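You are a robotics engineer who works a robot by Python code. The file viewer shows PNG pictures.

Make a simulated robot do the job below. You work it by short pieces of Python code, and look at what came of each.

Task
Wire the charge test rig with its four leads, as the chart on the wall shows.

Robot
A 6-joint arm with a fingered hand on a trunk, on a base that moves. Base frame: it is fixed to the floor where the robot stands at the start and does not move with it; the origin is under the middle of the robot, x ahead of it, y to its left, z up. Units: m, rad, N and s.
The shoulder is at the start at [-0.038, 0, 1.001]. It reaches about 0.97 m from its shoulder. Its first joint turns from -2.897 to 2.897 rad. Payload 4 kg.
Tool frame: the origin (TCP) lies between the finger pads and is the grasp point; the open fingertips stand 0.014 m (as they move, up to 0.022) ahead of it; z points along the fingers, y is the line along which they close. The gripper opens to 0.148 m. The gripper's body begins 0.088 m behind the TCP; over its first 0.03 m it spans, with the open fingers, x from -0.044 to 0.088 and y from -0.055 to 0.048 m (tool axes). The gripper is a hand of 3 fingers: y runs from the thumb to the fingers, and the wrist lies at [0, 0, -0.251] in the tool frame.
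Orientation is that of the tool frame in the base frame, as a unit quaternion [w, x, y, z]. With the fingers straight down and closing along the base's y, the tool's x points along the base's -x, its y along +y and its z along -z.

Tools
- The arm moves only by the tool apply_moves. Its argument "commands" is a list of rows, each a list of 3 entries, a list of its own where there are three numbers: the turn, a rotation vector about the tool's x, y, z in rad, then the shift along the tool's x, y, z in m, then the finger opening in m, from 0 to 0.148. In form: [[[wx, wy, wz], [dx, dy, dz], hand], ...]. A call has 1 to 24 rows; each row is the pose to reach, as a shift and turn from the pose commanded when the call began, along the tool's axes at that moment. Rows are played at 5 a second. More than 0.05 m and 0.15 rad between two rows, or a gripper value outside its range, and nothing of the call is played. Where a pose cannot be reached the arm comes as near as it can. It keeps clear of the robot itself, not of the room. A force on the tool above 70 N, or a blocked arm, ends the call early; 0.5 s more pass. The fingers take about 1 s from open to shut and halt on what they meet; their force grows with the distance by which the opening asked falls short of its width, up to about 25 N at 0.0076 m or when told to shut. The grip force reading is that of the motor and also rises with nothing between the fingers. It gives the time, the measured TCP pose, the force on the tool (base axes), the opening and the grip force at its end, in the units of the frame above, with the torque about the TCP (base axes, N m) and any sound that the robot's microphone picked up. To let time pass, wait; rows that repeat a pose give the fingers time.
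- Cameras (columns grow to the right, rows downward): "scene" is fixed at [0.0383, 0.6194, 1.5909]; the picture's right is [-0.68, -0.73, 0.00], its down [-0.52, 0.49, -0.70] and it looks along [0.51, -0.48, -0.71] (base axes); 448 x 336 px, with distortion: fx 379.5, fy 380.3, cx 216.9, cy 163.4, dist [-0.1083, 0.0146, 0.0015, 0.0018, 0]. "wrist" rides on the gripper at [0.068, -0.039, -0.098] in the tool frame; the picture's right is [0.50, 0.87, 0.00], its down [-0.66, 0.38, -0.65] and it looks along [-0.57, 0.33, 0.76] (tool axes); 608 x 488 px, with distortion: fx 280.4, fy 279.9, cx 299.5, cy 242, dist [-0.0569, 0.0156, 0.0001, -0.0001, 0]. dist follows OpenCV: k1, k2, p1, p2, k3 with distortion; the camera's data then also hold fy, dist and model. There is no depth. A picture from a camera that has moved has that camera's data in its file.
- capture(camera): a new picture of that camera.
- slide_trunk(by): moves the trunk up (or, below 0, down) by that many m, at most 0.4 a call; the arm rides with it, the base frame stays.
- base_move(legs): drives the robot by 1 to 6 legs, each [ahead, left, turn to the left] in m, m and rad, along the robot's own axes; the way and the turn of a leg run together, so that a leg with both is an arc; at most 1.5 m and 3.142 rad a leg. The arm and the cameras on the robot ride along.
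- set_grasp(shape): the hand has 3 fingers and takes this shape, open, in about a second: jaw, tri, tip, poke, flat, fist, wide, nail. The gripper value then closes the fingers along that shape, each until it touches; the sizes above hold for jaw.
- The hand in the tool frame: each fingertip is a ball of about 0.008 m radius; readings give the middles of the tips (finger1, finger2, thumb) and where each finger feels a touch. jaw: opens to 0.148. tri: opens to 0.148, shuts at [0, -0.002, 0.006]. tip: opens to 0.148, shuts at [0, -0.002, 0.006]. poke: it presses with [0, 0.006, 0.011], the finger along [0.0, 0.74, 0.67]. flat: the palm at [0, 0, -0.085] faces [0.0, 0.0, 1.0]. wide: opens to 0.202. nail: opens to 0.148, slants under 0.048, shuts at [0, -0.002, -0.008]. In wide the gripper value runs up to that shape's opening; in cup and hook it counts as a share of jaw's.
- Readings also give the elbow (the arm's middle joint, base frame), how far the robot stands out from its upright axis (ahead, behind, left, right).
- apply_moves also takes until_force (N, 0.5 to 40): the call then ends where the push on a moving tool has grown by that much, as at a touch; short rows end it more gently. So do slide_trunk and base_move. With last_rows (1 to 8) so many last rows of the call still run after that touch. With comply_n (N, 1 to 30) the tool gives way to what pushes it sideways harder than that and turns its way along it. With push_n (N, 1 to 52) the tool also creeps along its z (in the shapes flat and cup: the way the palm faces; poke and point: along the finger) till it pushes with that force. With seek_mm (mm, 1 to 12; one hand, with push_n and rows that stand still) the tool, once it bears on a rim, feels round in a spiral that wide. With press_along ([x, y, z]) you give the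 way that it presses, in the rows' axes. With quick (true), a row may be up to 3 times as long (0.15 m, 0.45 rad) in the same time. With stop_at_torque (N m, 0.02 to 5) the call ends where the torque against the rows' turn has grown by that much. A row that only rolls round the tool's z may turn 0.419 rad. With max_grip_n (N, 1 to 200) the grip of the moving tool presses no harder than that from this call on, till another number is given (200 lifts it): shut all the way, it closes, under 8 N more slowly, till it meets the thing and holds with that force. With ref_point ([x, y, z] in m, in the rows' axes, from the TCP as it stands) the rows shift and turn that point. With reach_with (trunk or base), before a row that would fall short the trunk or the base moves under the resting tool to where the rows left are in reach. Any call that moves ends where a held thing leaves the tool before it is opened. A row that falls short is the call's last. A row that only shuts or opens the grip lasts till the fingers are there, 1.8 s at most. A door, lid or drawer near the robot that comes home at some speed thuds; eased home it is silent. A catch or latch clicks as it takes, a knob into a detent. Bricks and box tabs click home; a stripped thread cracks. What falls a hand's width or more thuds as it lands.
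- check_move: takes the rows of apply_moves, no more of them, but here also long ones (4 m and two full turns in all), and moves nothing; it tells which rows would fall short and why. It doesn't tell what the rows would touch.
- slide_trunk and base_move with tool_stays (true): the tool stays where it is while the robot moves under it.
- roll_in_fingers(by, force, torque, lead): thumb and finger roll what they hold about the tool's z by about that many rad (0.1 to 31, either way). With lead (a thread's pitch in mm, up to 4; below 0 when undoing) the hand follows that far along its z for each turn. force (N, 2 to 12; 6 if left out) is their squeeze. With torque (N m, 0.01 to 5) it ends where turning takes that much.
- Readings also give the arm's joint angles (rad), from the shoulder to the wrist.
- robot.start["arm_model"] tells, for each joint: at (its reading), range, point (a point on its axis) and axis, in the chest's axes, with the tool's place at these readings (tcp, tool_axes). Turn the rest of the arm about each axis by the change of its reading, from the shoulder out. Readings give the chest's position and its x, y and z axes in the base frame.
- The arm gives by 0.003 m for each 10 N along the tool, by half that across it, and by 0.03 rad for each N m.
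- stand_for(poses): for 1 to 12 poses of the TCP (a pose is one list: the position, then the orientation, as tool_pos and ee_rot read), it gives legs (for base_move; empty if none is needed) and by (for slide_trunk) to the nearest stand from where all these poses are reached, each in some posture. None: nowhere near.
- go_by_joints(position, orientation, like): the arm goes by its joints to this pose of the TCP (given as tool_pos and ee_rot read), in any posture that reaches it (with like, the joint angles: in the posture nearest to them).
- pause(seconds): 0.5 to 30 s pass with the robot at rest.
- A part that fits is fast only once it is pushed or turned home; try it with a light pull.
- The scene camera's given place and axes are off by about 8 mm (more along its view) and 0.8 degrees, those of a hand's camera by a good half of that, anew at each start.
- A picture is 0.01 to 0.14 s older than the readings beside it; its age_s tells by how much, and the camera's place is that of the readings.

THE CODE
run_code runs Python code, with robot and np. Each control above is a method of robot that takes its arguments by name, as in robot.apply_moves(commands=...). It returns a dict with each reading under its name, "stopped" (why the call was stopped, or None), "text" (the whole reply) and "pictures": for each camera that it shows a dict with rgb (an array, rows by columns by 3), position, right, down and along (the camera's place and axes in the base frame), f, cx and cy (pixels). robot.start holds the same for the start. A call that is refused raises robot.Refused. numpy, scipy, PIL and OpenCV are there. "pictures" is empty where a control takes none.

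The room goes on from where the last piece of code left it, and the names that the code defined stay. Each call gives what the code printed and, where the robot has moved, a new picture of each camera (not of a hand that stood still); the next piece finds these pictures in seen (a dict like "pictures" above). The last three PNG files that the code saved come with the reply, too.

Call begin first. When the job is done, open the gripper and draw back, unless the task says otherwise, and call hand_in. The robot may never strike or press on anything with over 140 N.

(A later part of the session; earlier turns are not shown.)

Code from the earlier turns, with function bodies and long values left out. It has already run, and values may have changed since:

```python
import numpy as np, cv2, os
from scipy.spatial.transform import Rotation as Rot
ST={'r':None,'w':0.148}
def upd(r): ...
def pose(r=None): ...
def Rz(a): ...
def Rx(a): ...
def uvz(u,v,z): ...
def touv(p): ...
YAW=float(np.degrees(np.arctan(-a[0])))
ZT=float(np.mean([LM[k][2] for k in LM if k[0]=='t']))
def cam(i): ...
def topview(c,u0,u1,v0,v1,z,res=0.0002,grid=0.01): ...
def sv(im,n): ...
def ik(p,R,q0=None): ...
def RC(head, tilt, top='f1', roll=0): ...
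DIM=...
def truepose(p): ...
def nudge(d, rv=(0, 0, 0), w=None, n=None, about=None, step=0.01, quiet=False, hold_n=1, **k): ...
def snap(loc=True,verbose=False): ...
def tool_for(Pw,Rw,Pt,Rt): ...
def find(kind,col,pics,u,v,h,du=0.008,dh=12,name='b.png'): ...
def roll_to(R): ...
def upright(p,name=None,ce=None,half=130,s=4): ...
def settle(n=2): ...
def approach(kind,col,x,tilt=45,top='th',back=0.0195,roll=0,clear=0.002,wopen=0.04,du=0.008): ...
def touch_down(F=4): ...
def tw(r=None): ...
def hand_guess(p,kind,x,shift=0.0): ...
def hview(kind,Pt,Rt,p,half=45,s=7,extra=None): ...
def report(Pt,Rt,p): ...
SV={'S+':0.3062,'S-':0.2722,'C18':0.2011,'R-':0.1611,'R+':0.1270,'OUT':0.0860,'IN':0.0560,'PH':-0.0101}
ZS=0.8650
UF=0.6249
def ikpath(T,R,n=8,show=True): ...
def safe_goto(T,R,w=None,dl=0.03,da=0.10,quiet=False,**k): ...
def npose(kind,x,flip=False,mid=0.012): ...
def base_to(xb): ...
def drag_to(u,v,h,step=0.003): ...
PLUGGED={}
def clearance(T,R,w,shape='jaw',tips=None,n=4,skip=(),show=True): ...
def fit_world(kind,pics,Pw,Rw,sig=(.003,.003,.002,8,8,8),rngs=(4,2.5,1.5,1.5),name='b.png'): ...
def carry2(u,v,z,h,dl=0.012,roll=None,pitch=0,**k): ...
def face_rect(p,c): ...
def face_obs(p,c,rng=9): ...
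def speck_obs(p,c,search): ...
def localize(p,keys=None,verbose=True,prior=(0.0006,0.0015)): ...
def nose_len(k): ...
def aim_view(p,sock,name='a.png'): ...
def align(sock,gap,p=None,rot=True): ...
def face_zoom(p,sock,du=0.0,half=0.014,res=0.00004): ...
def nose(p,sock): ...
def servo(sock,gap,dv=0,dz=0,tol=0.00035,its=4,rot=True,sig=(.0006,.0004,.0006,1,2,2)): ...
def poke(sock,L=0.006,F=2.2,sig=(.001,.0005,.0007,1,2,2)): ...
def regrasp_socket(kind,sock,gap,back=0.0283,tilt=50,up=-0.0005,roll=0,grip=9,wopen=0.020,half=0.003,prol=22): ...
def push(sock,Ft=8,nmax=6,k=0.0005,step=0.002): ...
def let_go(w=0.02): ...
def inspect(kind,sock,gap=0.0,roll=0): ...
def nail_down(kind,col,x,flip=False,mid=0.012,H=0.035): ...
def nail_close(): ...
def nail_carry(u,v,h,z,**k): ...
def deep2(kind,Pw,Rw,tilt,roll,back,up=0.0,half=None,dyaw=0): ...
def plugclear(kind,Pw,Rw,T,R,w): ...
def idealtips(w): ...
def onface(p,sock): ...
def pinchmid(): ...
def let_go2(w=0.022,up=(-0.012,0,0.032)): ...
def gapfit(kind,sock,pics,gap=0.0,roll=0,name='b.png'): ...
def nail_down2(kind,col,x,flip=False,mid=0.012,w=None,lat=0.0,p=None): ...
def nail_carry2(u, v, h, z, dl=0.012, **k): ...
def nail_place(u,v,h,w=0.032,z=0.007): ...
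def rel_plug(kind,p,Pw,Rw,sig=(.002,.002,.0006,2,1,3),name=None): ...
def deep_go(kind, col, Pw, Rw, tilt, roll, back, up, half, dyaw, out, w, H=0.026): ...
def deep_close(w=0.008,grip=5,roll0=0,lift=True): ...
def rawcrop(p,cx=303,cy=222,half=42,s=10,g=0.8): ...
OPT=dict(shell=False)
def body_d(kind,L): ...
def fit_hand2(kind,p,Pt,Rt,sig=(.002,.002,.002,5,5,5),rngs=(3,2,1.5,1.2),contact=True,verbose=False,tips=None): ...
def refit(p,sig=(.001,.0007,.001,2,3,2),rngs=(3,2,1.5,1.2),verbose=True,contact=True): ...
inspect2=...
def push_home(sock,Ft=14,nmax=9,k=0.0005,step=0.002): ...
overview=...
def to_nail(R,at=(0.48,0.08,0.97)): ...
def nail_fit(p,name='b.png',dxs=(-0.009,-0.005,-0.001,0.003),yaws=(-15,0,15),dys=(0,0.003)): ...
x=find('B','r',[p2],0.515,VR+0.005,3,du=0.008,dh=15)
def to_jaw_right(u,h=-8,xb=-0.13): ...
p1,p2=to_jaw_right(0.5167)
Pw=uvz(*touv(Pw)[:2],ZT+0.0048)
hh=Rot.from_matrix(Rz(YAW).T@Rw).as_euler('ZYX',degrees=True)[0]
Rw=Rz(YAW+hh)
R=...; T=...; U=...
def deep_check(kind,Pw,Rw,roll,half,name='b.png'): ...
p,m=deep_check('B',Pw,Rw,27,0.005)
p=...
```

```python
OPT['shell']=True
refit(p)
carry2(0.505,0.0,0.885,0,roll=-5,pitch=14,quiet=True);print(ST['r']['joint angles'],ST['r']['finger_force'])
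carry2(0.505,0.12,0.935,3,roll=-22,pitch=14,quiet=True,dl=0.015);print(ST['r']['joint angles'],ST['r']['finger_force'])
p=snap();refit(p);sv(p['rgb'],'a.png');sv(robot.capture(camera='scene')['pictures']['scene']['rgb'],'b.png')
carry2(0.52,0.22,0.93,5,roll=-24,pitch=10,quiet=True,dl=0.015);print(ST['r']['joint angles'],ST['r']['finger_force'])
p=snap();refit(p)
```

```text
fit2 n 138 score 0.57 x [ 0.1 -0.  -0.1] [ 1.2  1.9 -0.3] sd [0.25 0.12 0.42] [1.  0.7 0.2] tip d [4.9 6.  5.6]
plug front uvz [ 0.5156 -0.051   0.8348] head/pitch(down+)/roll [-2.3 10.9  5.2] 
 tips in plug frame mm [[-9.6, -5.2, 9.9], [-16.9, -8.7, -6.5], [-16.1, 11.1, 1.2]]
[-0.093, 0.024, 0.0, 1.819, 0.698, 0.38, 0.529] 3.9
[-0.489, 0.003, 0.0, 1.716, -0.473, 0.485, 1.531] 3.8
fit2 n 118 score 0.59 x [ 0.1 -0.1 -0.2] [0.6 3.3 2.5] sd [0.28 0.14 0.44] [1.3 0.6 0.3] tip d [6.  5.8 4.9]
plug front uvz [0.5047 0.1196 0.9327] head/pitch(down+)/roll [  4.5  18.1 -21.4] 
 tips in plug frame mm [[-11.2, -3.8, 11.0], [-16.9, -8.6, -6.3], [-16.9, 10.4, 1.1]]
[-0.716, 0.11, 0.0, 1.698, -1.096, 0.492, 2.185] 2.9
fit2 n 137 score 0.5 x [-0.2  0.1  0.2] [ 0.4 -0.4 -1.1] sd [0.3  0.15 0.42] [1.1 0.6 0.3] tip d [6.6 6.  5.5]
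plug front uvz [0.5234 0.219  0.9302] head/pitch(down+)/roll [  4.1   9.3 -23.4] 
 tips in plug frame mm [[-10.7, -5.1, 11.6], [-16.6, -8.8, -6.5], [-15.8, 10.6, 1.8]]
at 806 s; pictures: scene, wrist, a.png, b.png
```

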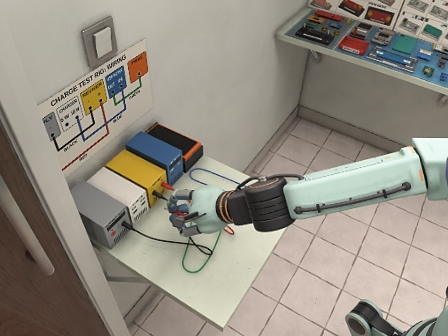

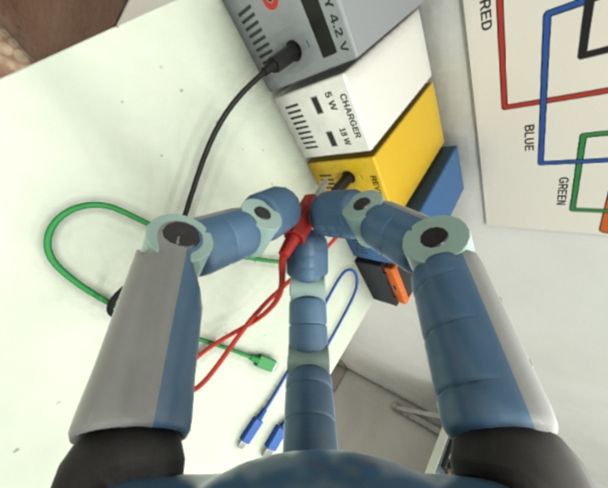

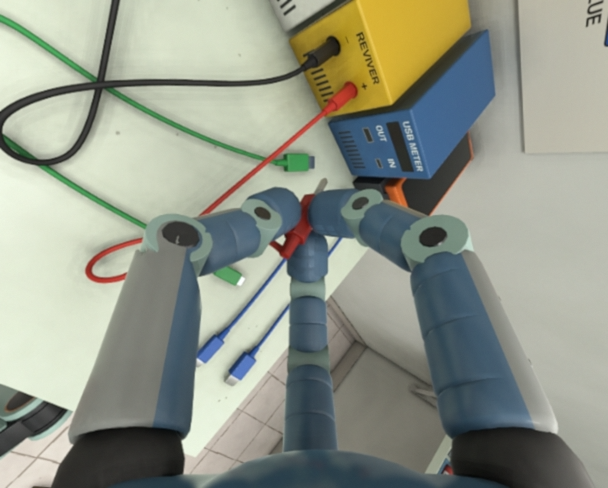

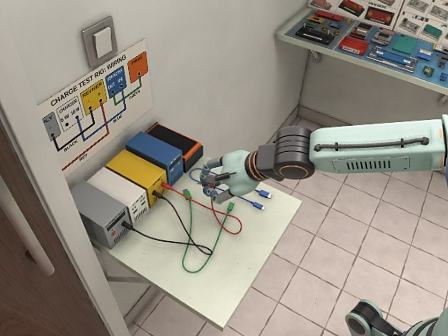

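```python
r=nudge((0,0,0),w=0.0045,n=1,hold_n=3,max_grip_n=4.8);p=snap();refit(p,sig=(.001,.0007,.001,3,6,4))
for cr_ in (-15,-22,-29):
    T,R=tool_for(uvz(UF-0.008,SV['S+'],ZS),Rz(YAW)@Rx(cr_),ST['Pt'],ST['Rt'])
    print(cr_,'tool z',np.round(touv(R[:,2]),2),np.round(ik(T,R,np.array(ST['r']['joint angles']))[0],2),end=' ');clearance(T,R,0.011,n=3)
ST['croll']=-22
carry2(0.565,0.30,0.895,2,pitch=3,quiet=True);p=snap();refit(p)
carry2(UF-0.016-0.009,SV['S+'],ZS+0.002,0);settle(3)
p=snap(verbose=True);refit(p);aim_view(p,'S+')
```

```text
t 807.0 uvz [0.5057 0.2178 0.9395] F [ 0.1  0.1 -0.2] w 0.0104 ff 2.8 {'touch': [None, [-0.0087, 0.0007, 0.0051], [-0.0027, -0.0061, 0.0061]]} 
fit2 n 137 score 0.5 x [-0.1 -0.   0.1] [ 1.6 -0.2  0. ] sd [0.3  0.15 0.42] [1.3 0.6 0.3] tip d [6.7 6.1 5.3]
plug front uvz [0.523  0.2193 0.9307] head/pitch(down+)/roll [  4.2   9.2 -21.7] 
 tips in plug frame mm [[-10.6, -4.8, 11.7], [-16.5, -9.0, -6.3], [-15.7, 10.7, 1.4]]
-15 tool z [ 0.87  0.03 -0.49] [-0.77  0.48  0.    1.42 -1.61  0.5   2.85] clear [('tailS-', 'f2mid', 4.6), ('tailS-', 'f2dist', 4.8), ('supply', 'f1nail', 6.2)]
-22 tool z [ 0.87 -0.03 -0.49] [-0.79  0.5   0.    1.39 -1.57  0.59  2.71] clear [('tailS-', 'f2mid', 4.7), ('tailS-', 'f2dist', 4.9), ('supply', 'f1nail', 6.2)]
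-29 tool z [ 0.87 -0.09 -0.48] [-0.82  0.53  0.    1.35 -1.55  0.67  2.58] clear [('tailS-', 'f2dist', 5.3), ('tailS-', 'f2mid', 5.3), ('supply', 'f1nail', 6.2)]
fit2 n 122 score 0.5 x [ 0.6 -0.7 -0.3] [-0.1  0.7  3.3] sd [0.31 0.16 0.41] [1.1 0.8 0.4] tip d [7.  6.  4.6]
plug front uvz [0.5626 0.3006 0.8937] head/pitch(down+)/roll [  4.9   4.7 -22.2] 
 tips in plug frame mm [[-11.6, -4.3, 12.0], [-17.4, -9.4, -5.4], [-16.4, 9.9, 1.4]]
t 810.8 uvz [0.5815 0.306  0.8735] F [-1.1 -0.6 -0.7] w 0.0097 ff 4.1 {'touch': [[0.0018, 0.0021, 0.0084], [-0.0077, 0.002, 0.0047], [-0.0026, -0.0063, 0.0056]]} 
loc face 18 specks 1 median px 0.18 dx [ 0.1  0.1 -0.5  1.  -0.4 -0.7]
fit2 n 125 score 0.46 x [ 0.4 -0.1 -0.3] [-0.   0.2  0.5] sd [0.31 0.17 0.41] [1.1 0.7 0.3] tip d [7.3 5.8 4.9]
plug front uvz [0.6023 0.3048 0.8672] head/pitch(down+)/roll [  0.5   0.2 -22. ] 
 tips in plug frame mm [[-12.1, -4.2, 12.3], [-17.9, -9.3, -5.1], [-16.7, 10.0, 1.7]]
nose gap/dv/dz mm [-6.56 -1.26  2.18]
at 812 s; pictures: scene, wrist, a.png
```

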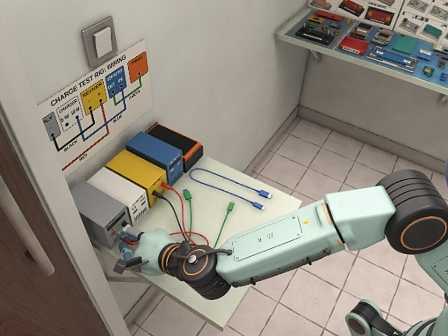

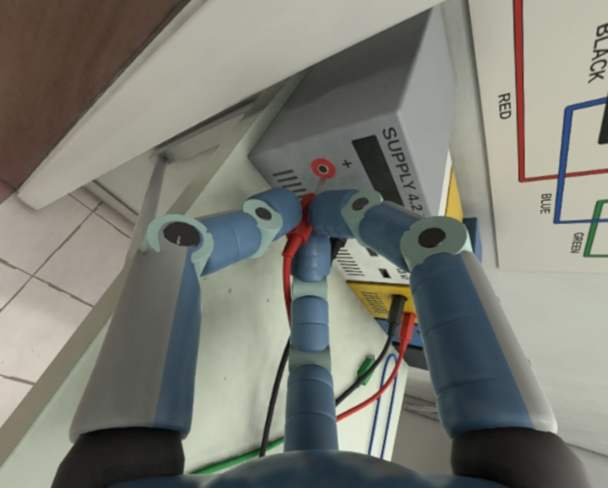

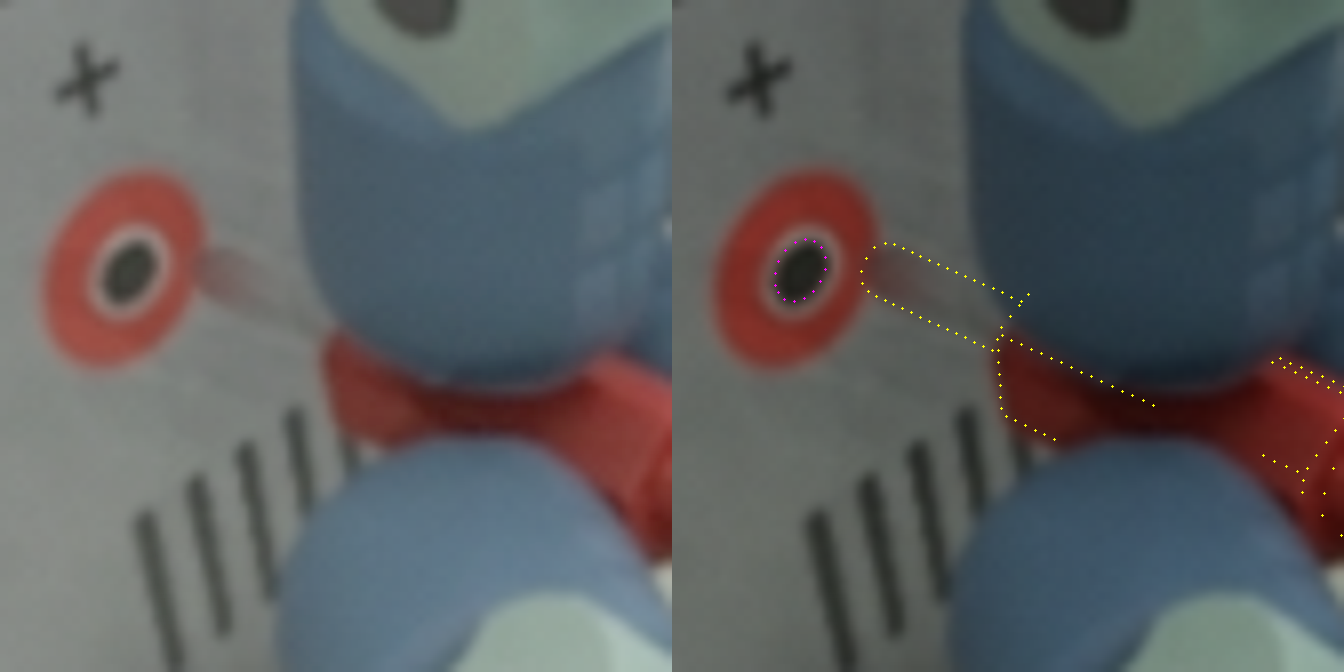

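```python
p=servo('S+',0.0025,0.0002,0.0004)
p,e=poke('S+',0.006);print(onface(p,'S+'));aim_view(p,'S+')
```

```text
servo its 4 nose mm [-2.27  0.86 -0.31] angles [ -0.    0.3 -21.8]
poke stopped False F [-1.6 -0.  -0. ] ff 4.1 nose mm [2.65 1.44 2.72] angles [  1.4  -1.5 -21.8]
(array([0.    , 0.0035, 0.0048]), np.float64(0.9735397739414671), array([ 0.6731, -0.5132, -0.5326]))
nose gap/dv/dz mm [2.65 1.44 2.72]
at 818 s; pictures: scene, wrist, a.png
```

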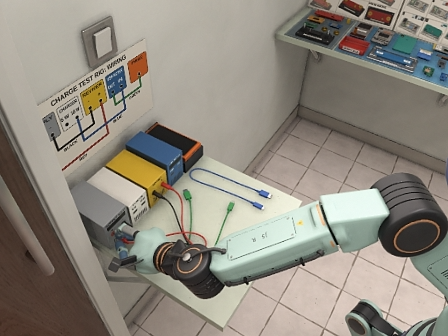

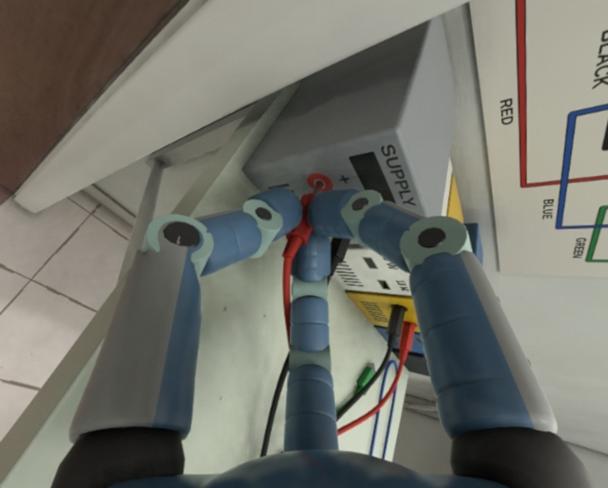

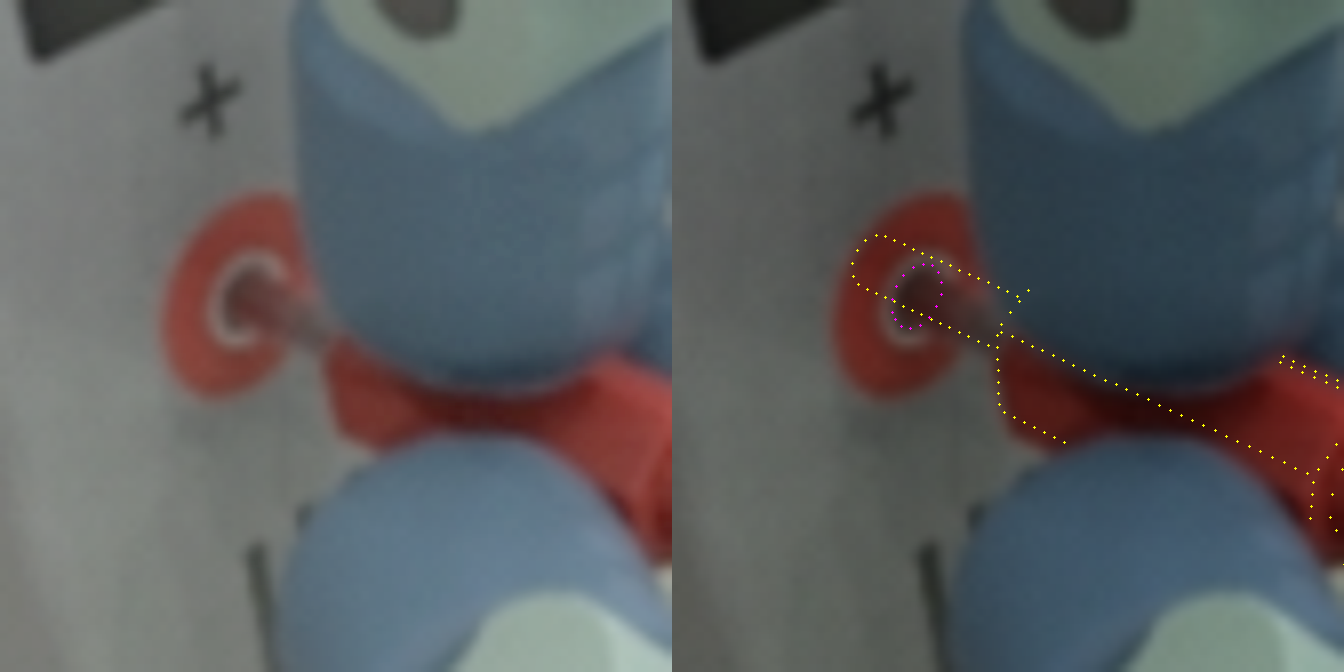

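```python
OPT['shell']=False
p=push('S+',5,5);refit(p,sig=(.002,.001,.001,3,3,3));e=nose(p,'S+')[0];print(e);aim_view(p,'S+')
```

```text
d [ 1.7 -0.  -0. ] F [-1.7 -0.3  0.1] ff 3.5 w 0.0097 hand [0.5928 0.3083 0.8715] pinch from face mm 30.0 gap 22.2 []
d [ 1.6 -0.1  0. ] F [-3.8  0.  -0.1] ff 4.7 w 0.0097 hand [0.595  0.3074 0.8708] pinch from face mm 27.8 gap 22.2 []
d [ 0.6  0.  -0.1] F [-2.9 -0.4 -0. ] ff 4.9 w 0.0098 hand [0.596  0.3084 0.8712] pinch from face mm 26.5 gap 21.1 []
d [ 1.  -0.2 -0. ] F [-3.2  0.7  0.2] ff 4.9 w 0.0098 hand [0.5962 0.3076 0.8711] pinch from face mm 26.3 gap 21.1 []
d [0.9 0.3 0.1] F [-2.8  0.2  0. ] ff 4.7 w 0.0098 hand [0.5966 0.3074 0.8706] pinch from face mm 25.8 gap 21.1 []
fit2 n 97 score 0.45 x [-0.1  0.2 -0.5] [-2.1  1.5 -0.7] sd [0.29 0.19 0.44] [1.4 1.2 0.5] tip d [5.6 6.1 5.2]
plug front uvz [0.6158 0.3066 0.8649] head/pitch(down+)/roll [  0.2  -0.4 -24. ] 
 tips in plug frame mm [[-12.0, -4.2, 10.6], [-17.2, -9.4, -5.5], [-16.2, 10.6, 1.3]]
[ 0.0069  0.0004 -0.    ]
nose gap/dv/dz mm [ 6.87  0.45 -0.01]
at 825 s; pictures: scene, wrist, a.png
```

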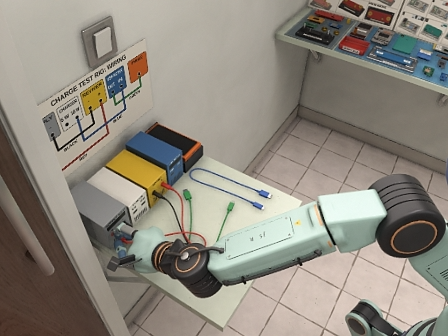

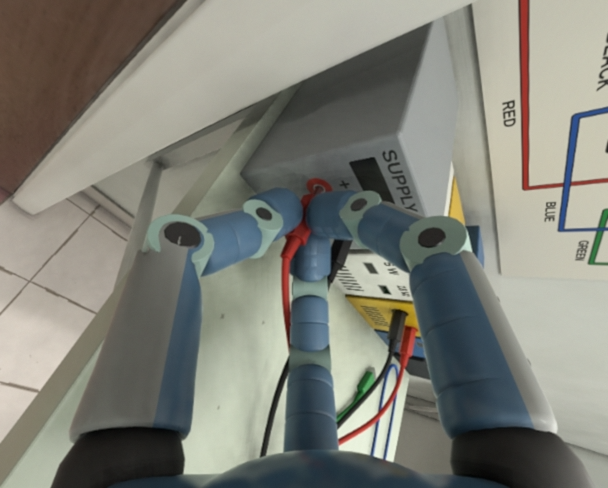

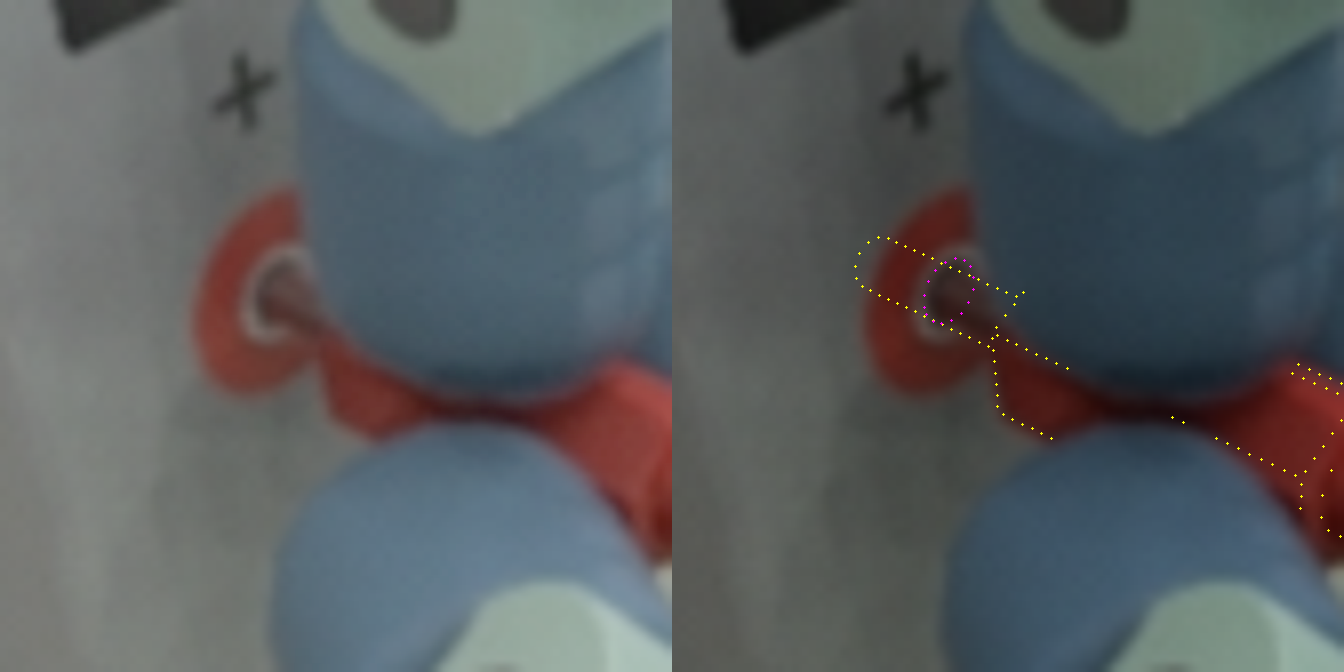

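```python
p=push('S+',6,3);refit(p,sig=(.002,.001,.001,3,3,3));e=nose(p,'S+')[0];print(e)
let_go2(w=0.020,up=(-0.010,0.002,0.034))
g=inspect2('B','S+',0.016-e[0],-24)
if 0.003<g<0.009:
    p=regrasp_socket('B','S+',g,tilt=48)
    p,heard=push_home('S+')
    sv(upright(p,half=90,s=4),'c.png')
```

```text
d [1.6 0.1 0. ] F [-3.7  0.3 -0. ] ff 4.5 w 0.0098 hand [0.5983 0.3074 0.8707] pinch from face mm 24.2 gap 21.1 []
d [ 1.2  0.2 -0. ] F [-4.8 -0.1  0.4] ff 4.9 w 0.0097 hand [0.5989 0.3082 0.8713] pinch from face mm 23.8 gap 21.8 []
d [ 0.6 -0.1  0.2] F [-5.7  0.8  0.4] ff 5.1 w 0.0098 hand [0.6    0.3074 0.8715] pinch from face mm 22.7 gap 21.8 []
fit2 n 92 score 0.42 x [-1.3  0.1  0.1] [ 0.3  1.4 -0.3] sd [0.28 0.17 0.42] [1.4 1.4 0.5] tip d [5.5 6.3 5.9]
plug front uvz [0.6178 0.3067 0.8654] head/pitch(down+)/roll [ -0.5   1.  -23.6] 
 tips in plug frame mm [[-11.1, -4.1, 10.5], [-15.7, -9.5, -5.6], [-15.4, 10.7, 2.5]]
[0.0089 0.0003 0.0002]
t 830.8 uvz [0.5975 0.308  0.8715] F [0.2 0.7 0.5] w 0.0209 ff 0.1 {} 
fit n 268 rms 0.21 x [ 0.0009  0.0003  0.0001 -4.7519  0.0231 -0.4241] sd [0.0001 0.     0.0001 2.2885 0.1954 0.1162]
front [0.6187 0.3064 0.865 ] head/pitch/roll [ -0.4  -0.2 -28.8]
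gap mm 6.19
clear [('tailS-', 'f2dist', 6.0), ('plugS-', 'f2dist', 10.1), ('plugS-', 'f2nail', 10.2), ('supply', 'f1dist', 10.6)]
clear [('tailS-', 'f2dist', 7.9), ('tailS-', 'f2mid', 8.0), ('supply', 'f1dist', 9.1), ('supply', 'f1nail', 9.5)]
corr mm [ 3.   1.5 -9.5] deg [-0.  -0.1 -0.1]
corr mm [  2.5   0.  -12.4] deg [-0.  -0.1 -0. ]
corr mm [-1.3 -1.4  0.9] deg [ 0.1 -0.  -0. ]
t 845.3 uvz [0.5873 0.3057 0.8704] F [ 0.2  0.4 -0. ] w 0.0202 ff 0.0 {} 
t 847.5 uvz [0.5875 0.3066 0.8732] F [-1.3 -0.2  1.5] w 0.0027 ff 4.8 {'touch': [[0.0098, 0.0041, 0.0145], [-0.0022, 0.0033, 0.0103], [0.0031, -0.0048, 0.0102]]} 
   tips z-ZT [58.1 47.7 46.3] f1-f2 gap 16.5 tool [[10.7, 6.1, 6.2], [-5.5, 3.4, 4.7], [-0.1, -7.8, 5.7]]
plug front uvz [0.6187 0.3062 0.865 ] head/pitch(down+)/roll [-0.  0. 22.] 
 tips in plug frame mm [[-17.9, 4.4, 11.7], [-29.3, -4.8, 4.2], [-29.2, 6.2, -1.7]]
d [ 2.  -0.1  0.7] F [-3.9  0.3  2.2] ff 5.6 hand [0.5881 0.3048 0.8728] pinch from face mm 35.3 gap 12.5 []
d [2.  0.1 1.1] F [-7.6 -0.4  1.6] ff 4.9 hand [0.5897 0.3062 0.8741] pinch from face mm 33.9 gap 11.1 []
d [ 2.  -0.2  0.8] F [-9.6  0.   1.9] ff 4.9 hand [0.5902 0.3057 0.8744] pinch from face mm 33.7 gap 11.9 []
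d [2.  0.  0.9] F [-11.4   0.1   0.6] ff 5.4 hand [0.591  0.3057 0.875 ] pinch from face mm 33.4 gap 12.7 []
d [1.3 0.  0.3] F [-11.1  -0.6  -0.1] ff 5.5 hand [0.5928 0.3058 0.8754] pinch from face mm 31.5 gap 12.7 []
d [ 1.4 -0.3 -0. ] F [-11.1  -0.4  -0.2] ff 5.4 hand [0.5948 0.3056 0.8756] pinch from face mm 29.6 gap 12.7 ['heard: snap']
d [ 1.4 -0.2 -0.1] F [-15.9  -1.6   0.1] ff 5.4 hand [0.5951 0.3059 0.8757] pinch from face mm 29.2 gap 12.7 []
at 857 s; pictures: scene, wrist, b.png, a.png, c.png
```

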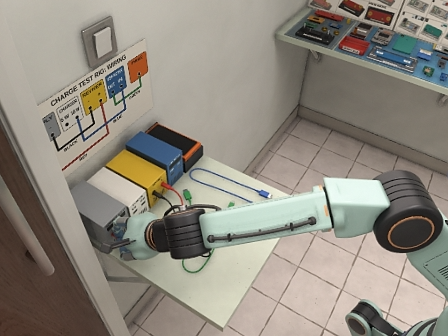

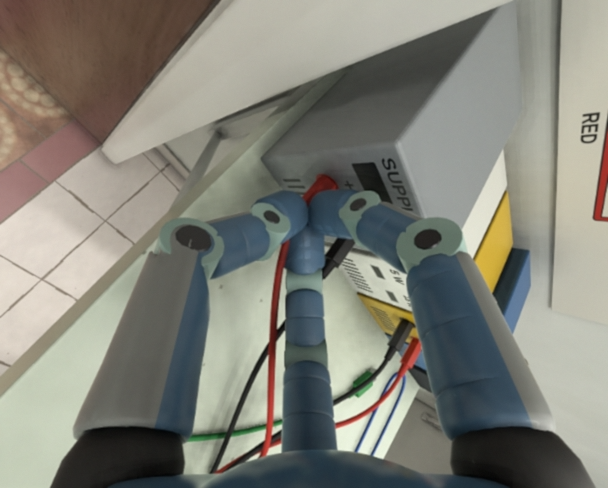

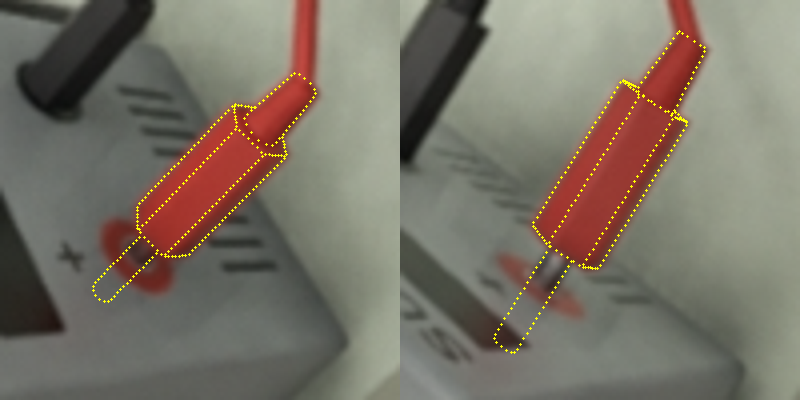

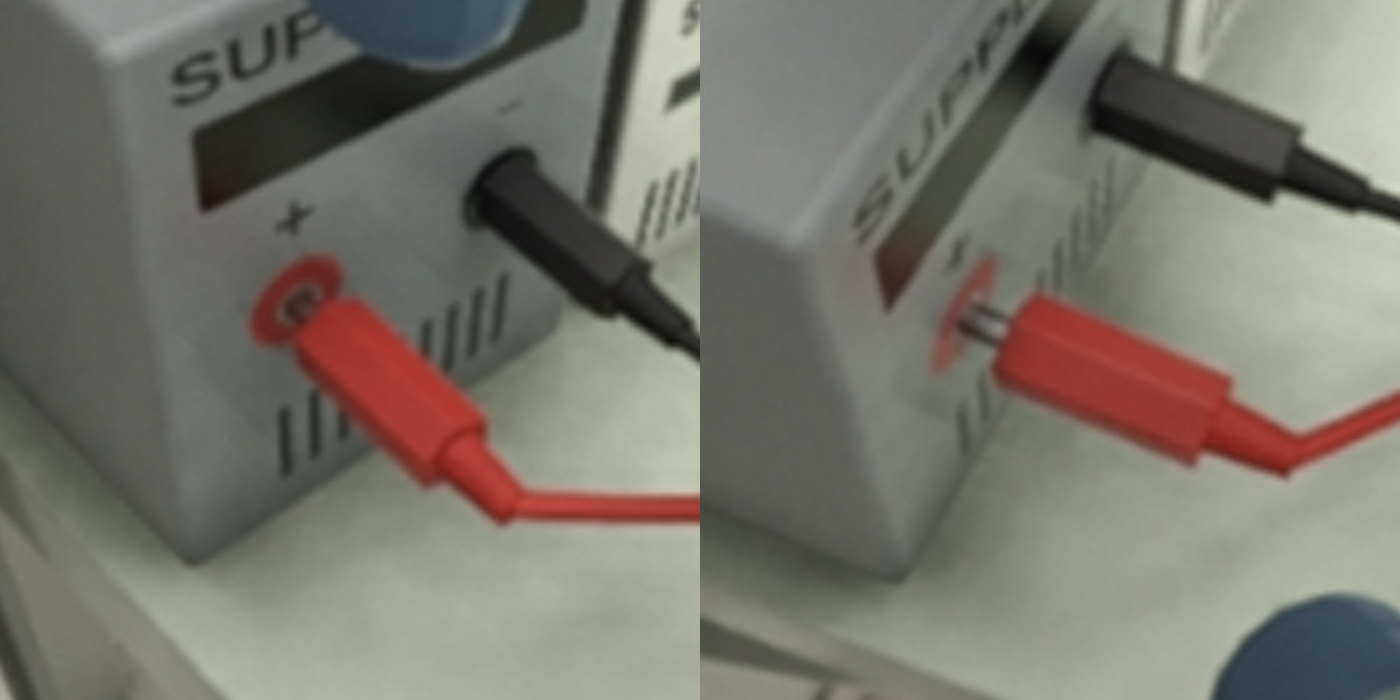

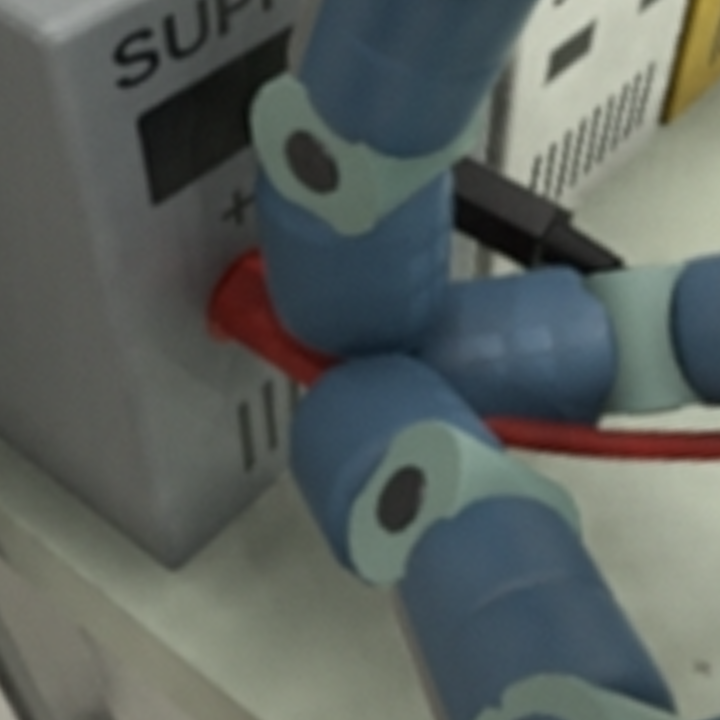

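```python
let_go();g=inspect2('B','S+',0.0004,-28);PLUGGED['S+']='B'
pa=overview(u=0.46,v=0.12)
```

```text
t 858.7 uvz [0.592  0.3049 0.8751] F [0.6 0.5 0.2] w 0.0212 ff 0.0 {} 
fit n 268 rms 0.29 x [-0.0001 -0.0002  0.      0.1776 -0.0535  0.1591] sd [0.0001 0.     0.0001 3.1152 0.1973 0.1287]
front [0.6244 0.306  0.8651] head/pitch/roll [  0.2   0.  -27.8]
gap mm 0.48
loc face 16 specks 4 median px 0.08 dx [ 0.3 -0.2 -0.6 -0.3 -0.2 -0.2]
at 869 s; pictures: scene, wrist, b.png, a.png, c.png
```

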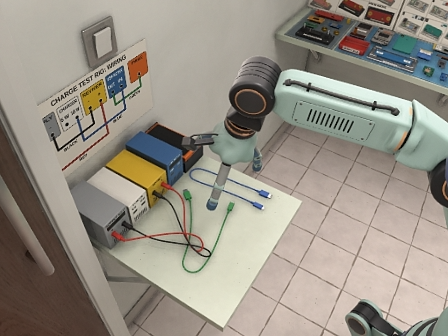

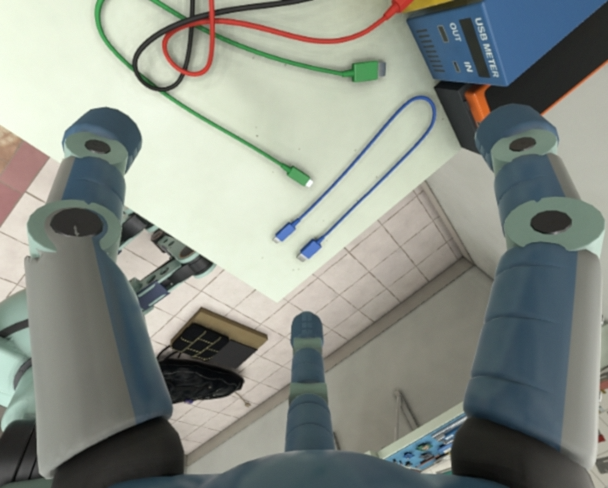

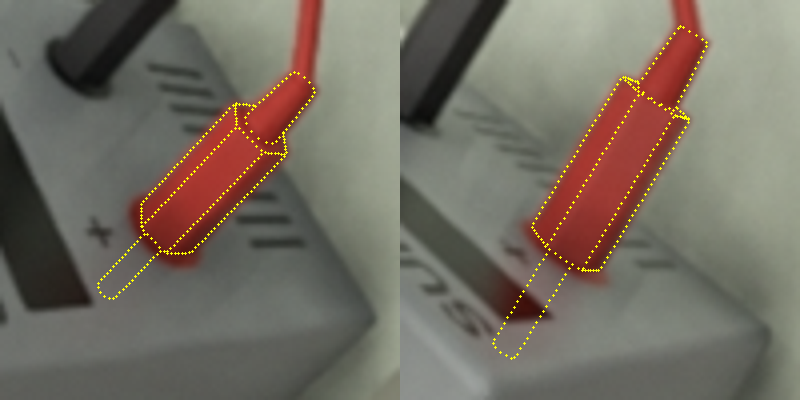

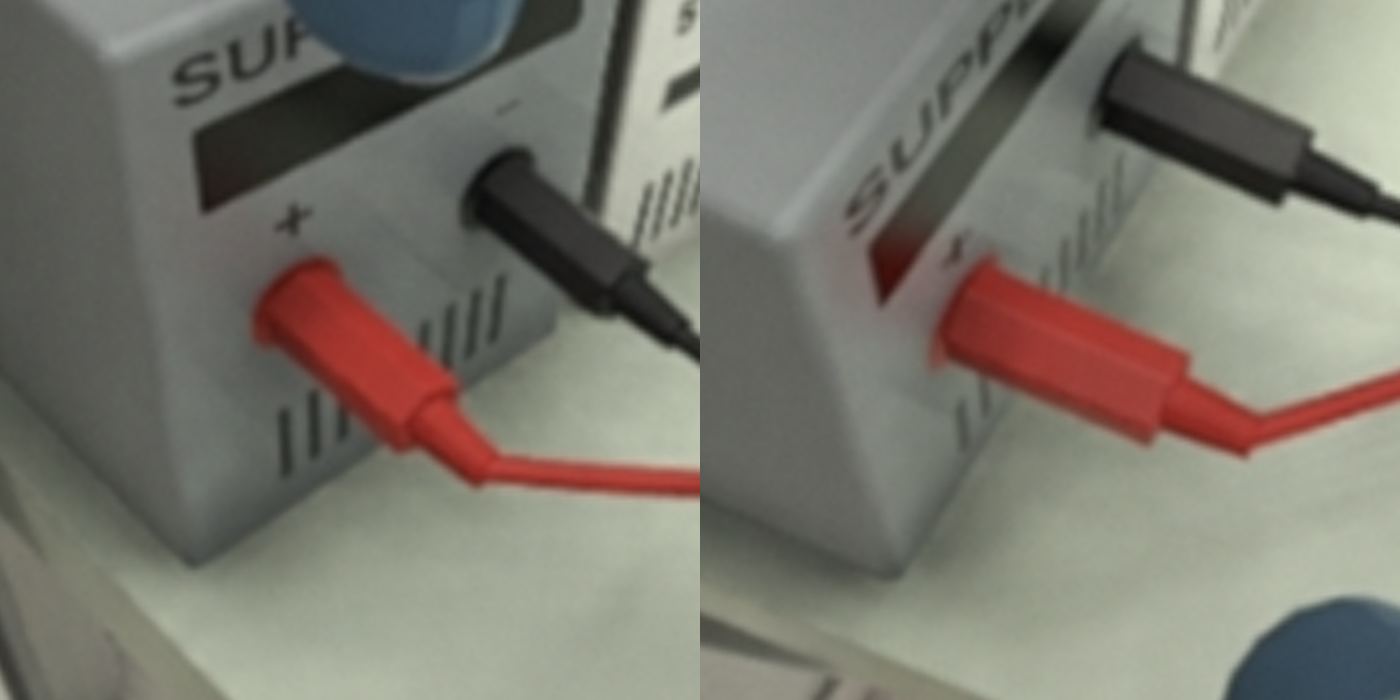

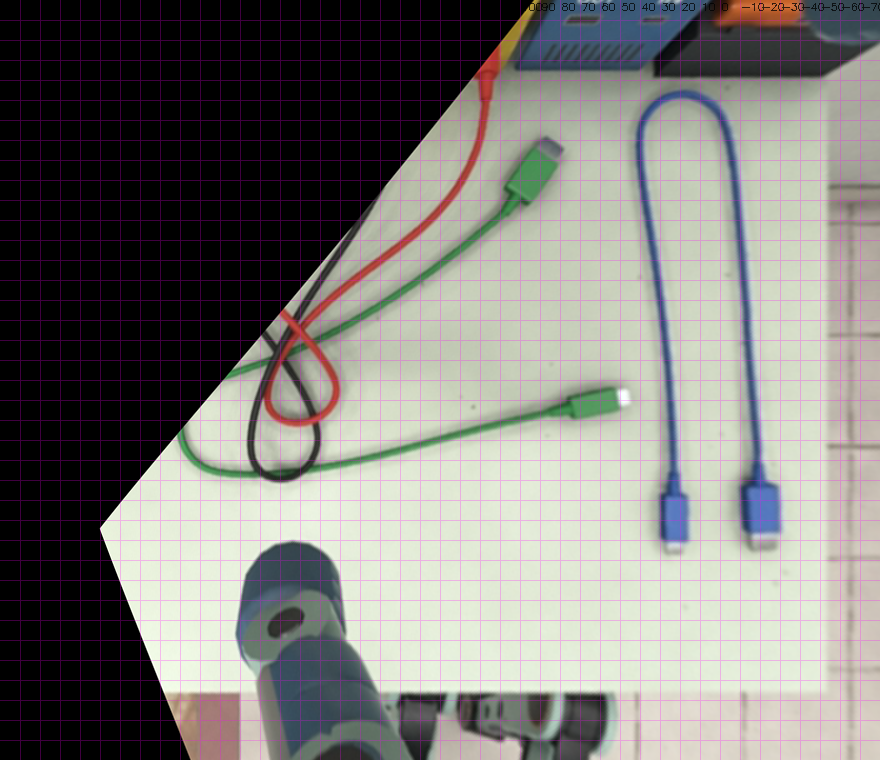

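```python
xA=find('A','g',[pa],0.583,0.088,-33,du=0.006,dh=9);print(xA)
xC=find('C','g',[pa],0.462,0.052,-79,du=0.006,dh=9,name=None);print(xC)
for hh in (-33,-20,-10):
    T,R,U=deep2('A',uvz(xA[0],xA[1],ZT+0.0095),Rz(YAW+xA[2]),40,0,0.013,0,None,hh-xA[2]);print(hh,end=' ');clearance(T,R,0.028,n=4,skip=('table',))
```

```text
fit n 142 rms 0.26 x [  0.5806   0.089  -35.1665] sd [0.0001 0.0001 0.2434]
[  0.5806   0.089  -35.1665]
fit n 123 rms 0.25 x [  0.4609   0.0531 -78.1866] sd [0.0001 0.0001 0.3381]
[  0.4609   0.0531 -78.1866]
-33 clear [('tailR-', 'thprox', 21.6), ('tailR+', 'thmid', 22.1), ('tailR+', 'thdist', 22.9), ('tailR-', 'thmid', 22.9)]
-20 clear [('tailR+', 'f1mid', 24.7), ('meter', 'f1nail', 25.2), ('plugR+', 'f1mid', 25.2), ('meter', 'f1dist', 25.4)]
-10 clear [('tailR+', 'f1mid', 21.7), ('plugR+', 'f1mid', 22.2), ('tailR+', 'f1dist', 22.5), ('plugR+', 'f1dist', 22.5)]
at 869 s; pictures: b.png
```

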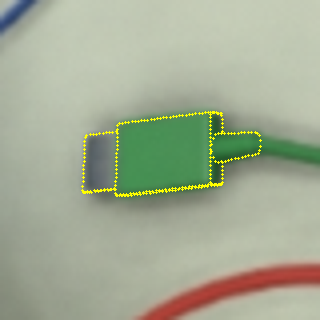

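```python
safe_goto(uvz(0.53,0.09,0.93),RC(-35,38,'f1'),0.04,quiet=True)
p=approach('A','g',xA,tilt=40,top='f1',back=0.013,du=0.003)
sv(upright(p,half=170,s=2.5),'a.png')
```

```text
fit n 117 rms 0.25 x [  0.5805   0.0887 -35.2318] sd [0.0001 0.0001 0.2684]
corr mm [-0.2 -0.6 -9.8] deg [0.4 0.1 0. ]
corr mm [-0.5 -1.6 -3.9] deg [-0.1  0.1 -0.3]
left [-0.2  0.1  8.6] [-0.555, 0.447, 0.0, 1.286, -0.876, 0.906, 2.4]
   tips z-ZT [37.4 16.7 16.9] f1-f2 gap 36.0 tool [[18.3, 10.5, 5.4], [-17.7, 10.2, 6.0], [0.2, -18.9, 6.7]]
at 877 s; pictures: scene, wrist, b.png, a.png
```

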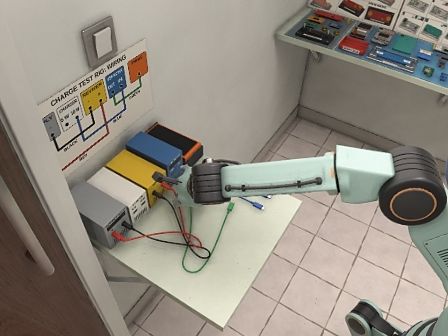

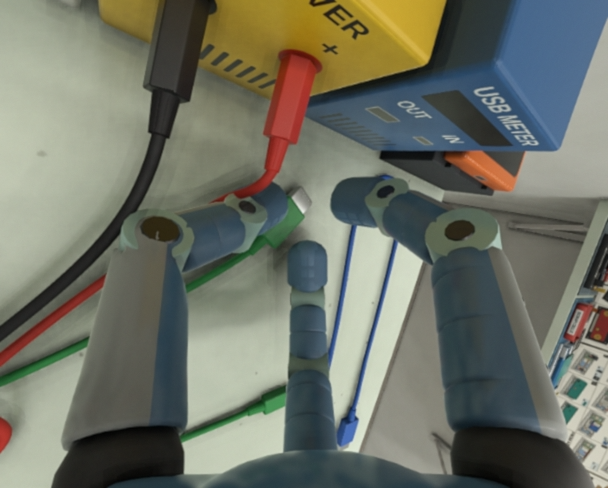

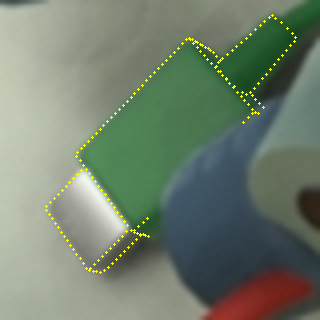

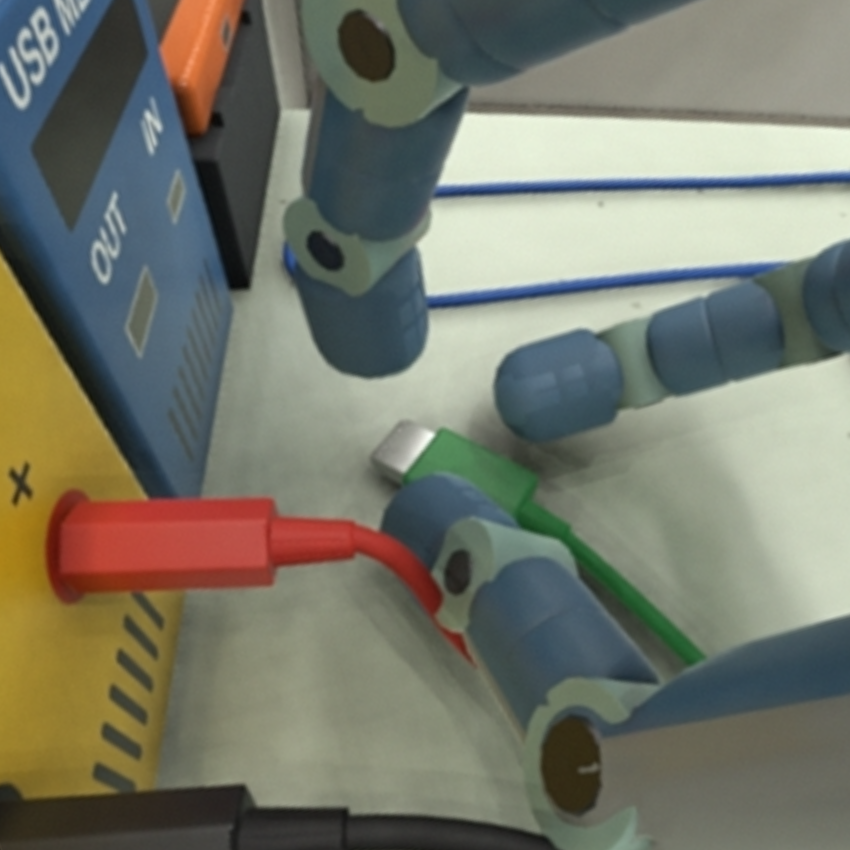

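```python
touch_down(3)
r=nudge((0,0,0.0003),w=0.012,n=1,hold_n=5,max_grip_n=4);p=snap()
ST['Pt'],ST['Rt']=hand_guess(p,'A',ST['g']['x']);a0=upright(p,half=120,s=3)
r=drag_to(0.541,0.076,-22);p=snap()
sv(np.hstack([a0,upright(p,half=120,s=3)]),'a.png')
```

```text
t 879.3 uvz [0.5718 0.0958 0.8405] F [-0.5 -0.1  1.6] w 0.0243 ff 0.1 {'touch': [None, None, [-0.0054, -0.0214, 0.0149]], 'stopped in row 10': "the force on the tool changed by as much as was asked; the commanded pose now lies on the row's line, as far along as the tool got"} STOP:stopped in row 10: the force on the tool changed by as much as was asked; the commanded pose now lies on the row's line, as far along as the tool got
t 880.1 uvz [0.5706 0.0955 0.8398] F [-0.9  0.1  2.7] w 0.0241 ff 0.0 {'touch': [None, None, [-0.0047, -0.0215, 0.0152]]} 
   tips z-ZT [29.2  8.7  8.3] f1-f2 gap 35.0 tool [[18.3, 10.5, 5.4], [-16.7, 9.7, 6.2], [-0.7, -20.2, 6.0]]
t 881.9 uvz [0.5713 0.0957 0.84  ] F [-0.8  0.3 -0.1] w 0.0151 ff 2.8 {'touch': [None, [-0.0106, 0.0032, 0.0085], [-0.0043, -0.0104, 0.0083]]} 
t 885.1 uvz [0.5323 0.0784 0.8406] F [-0.1 -0.2  0.1] w 0.015 ff 2.8 {'touch': [None, [-0.0107, 0.003, 0.0077], [-0.0038, -0.0112, 0.0077]]}
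at 885 s; pictures: scene, wrist, a.png
```

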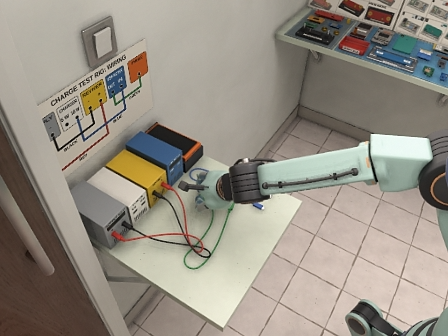

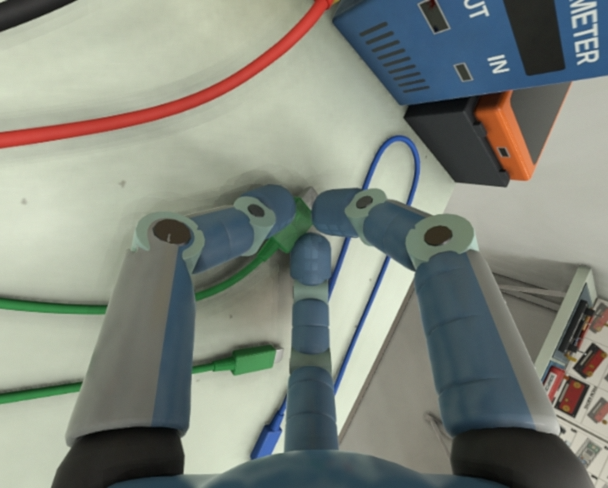

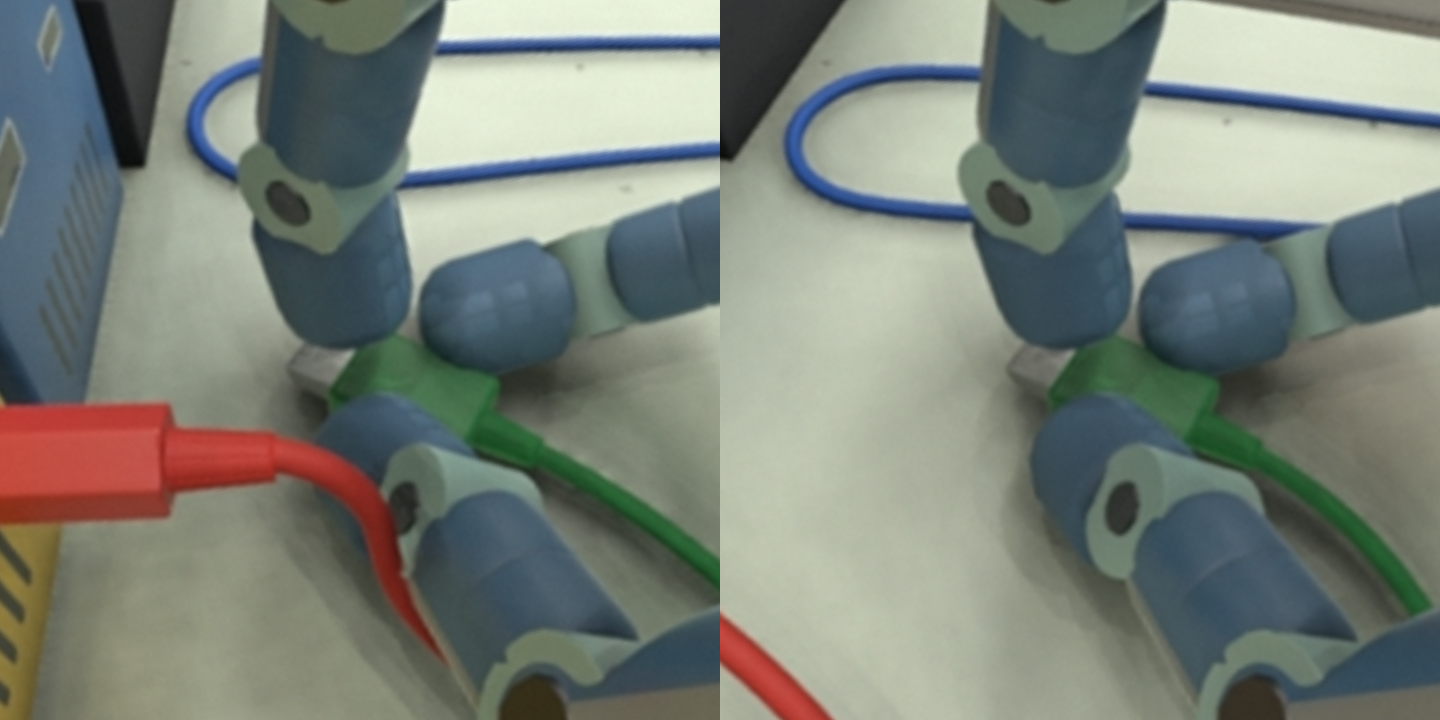

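```python
r=nudge((0,0,0.001),w=0.028,n=2,hold_n=4,max_grip_n=200,quiet=True);r=nudge((-0.005,0,0.035),hold_n=2,quiet=True);p=snap()
x=find('A','g',[p],0.541,0.076,-28,du=0.01,dh=18);print(x)
safe_goto(uvz(0.50,0.07,0.96),RC(-20,15,'f1'),0.06,quiet=True);settle(3);pa=snap()
sv(topview(cam(pa),0.28,0.66,-0.08,0.36,ZT+0.002,res=0.0005),'c.png')
T,R,w=npose('A',x,False);clearance(T,R,w,'nail',skip=('table',))
```

```text
fit n 63 rms 0.15 x [  0.5394   0.0684 -20.398 ] sd [0.0003 0.0004 3.3344]
[  0.5394   0.0684 -20.398 ]
clear [('meter', 'f2prox', 19.0), ('meter', 'f2mid', 21.0), ('plugR+', 'f2prox', 22.7), ('tailR+', 'f2prox', 24.6)]
at 891 s; pictures: scene, wrist, b.png, c.png
```

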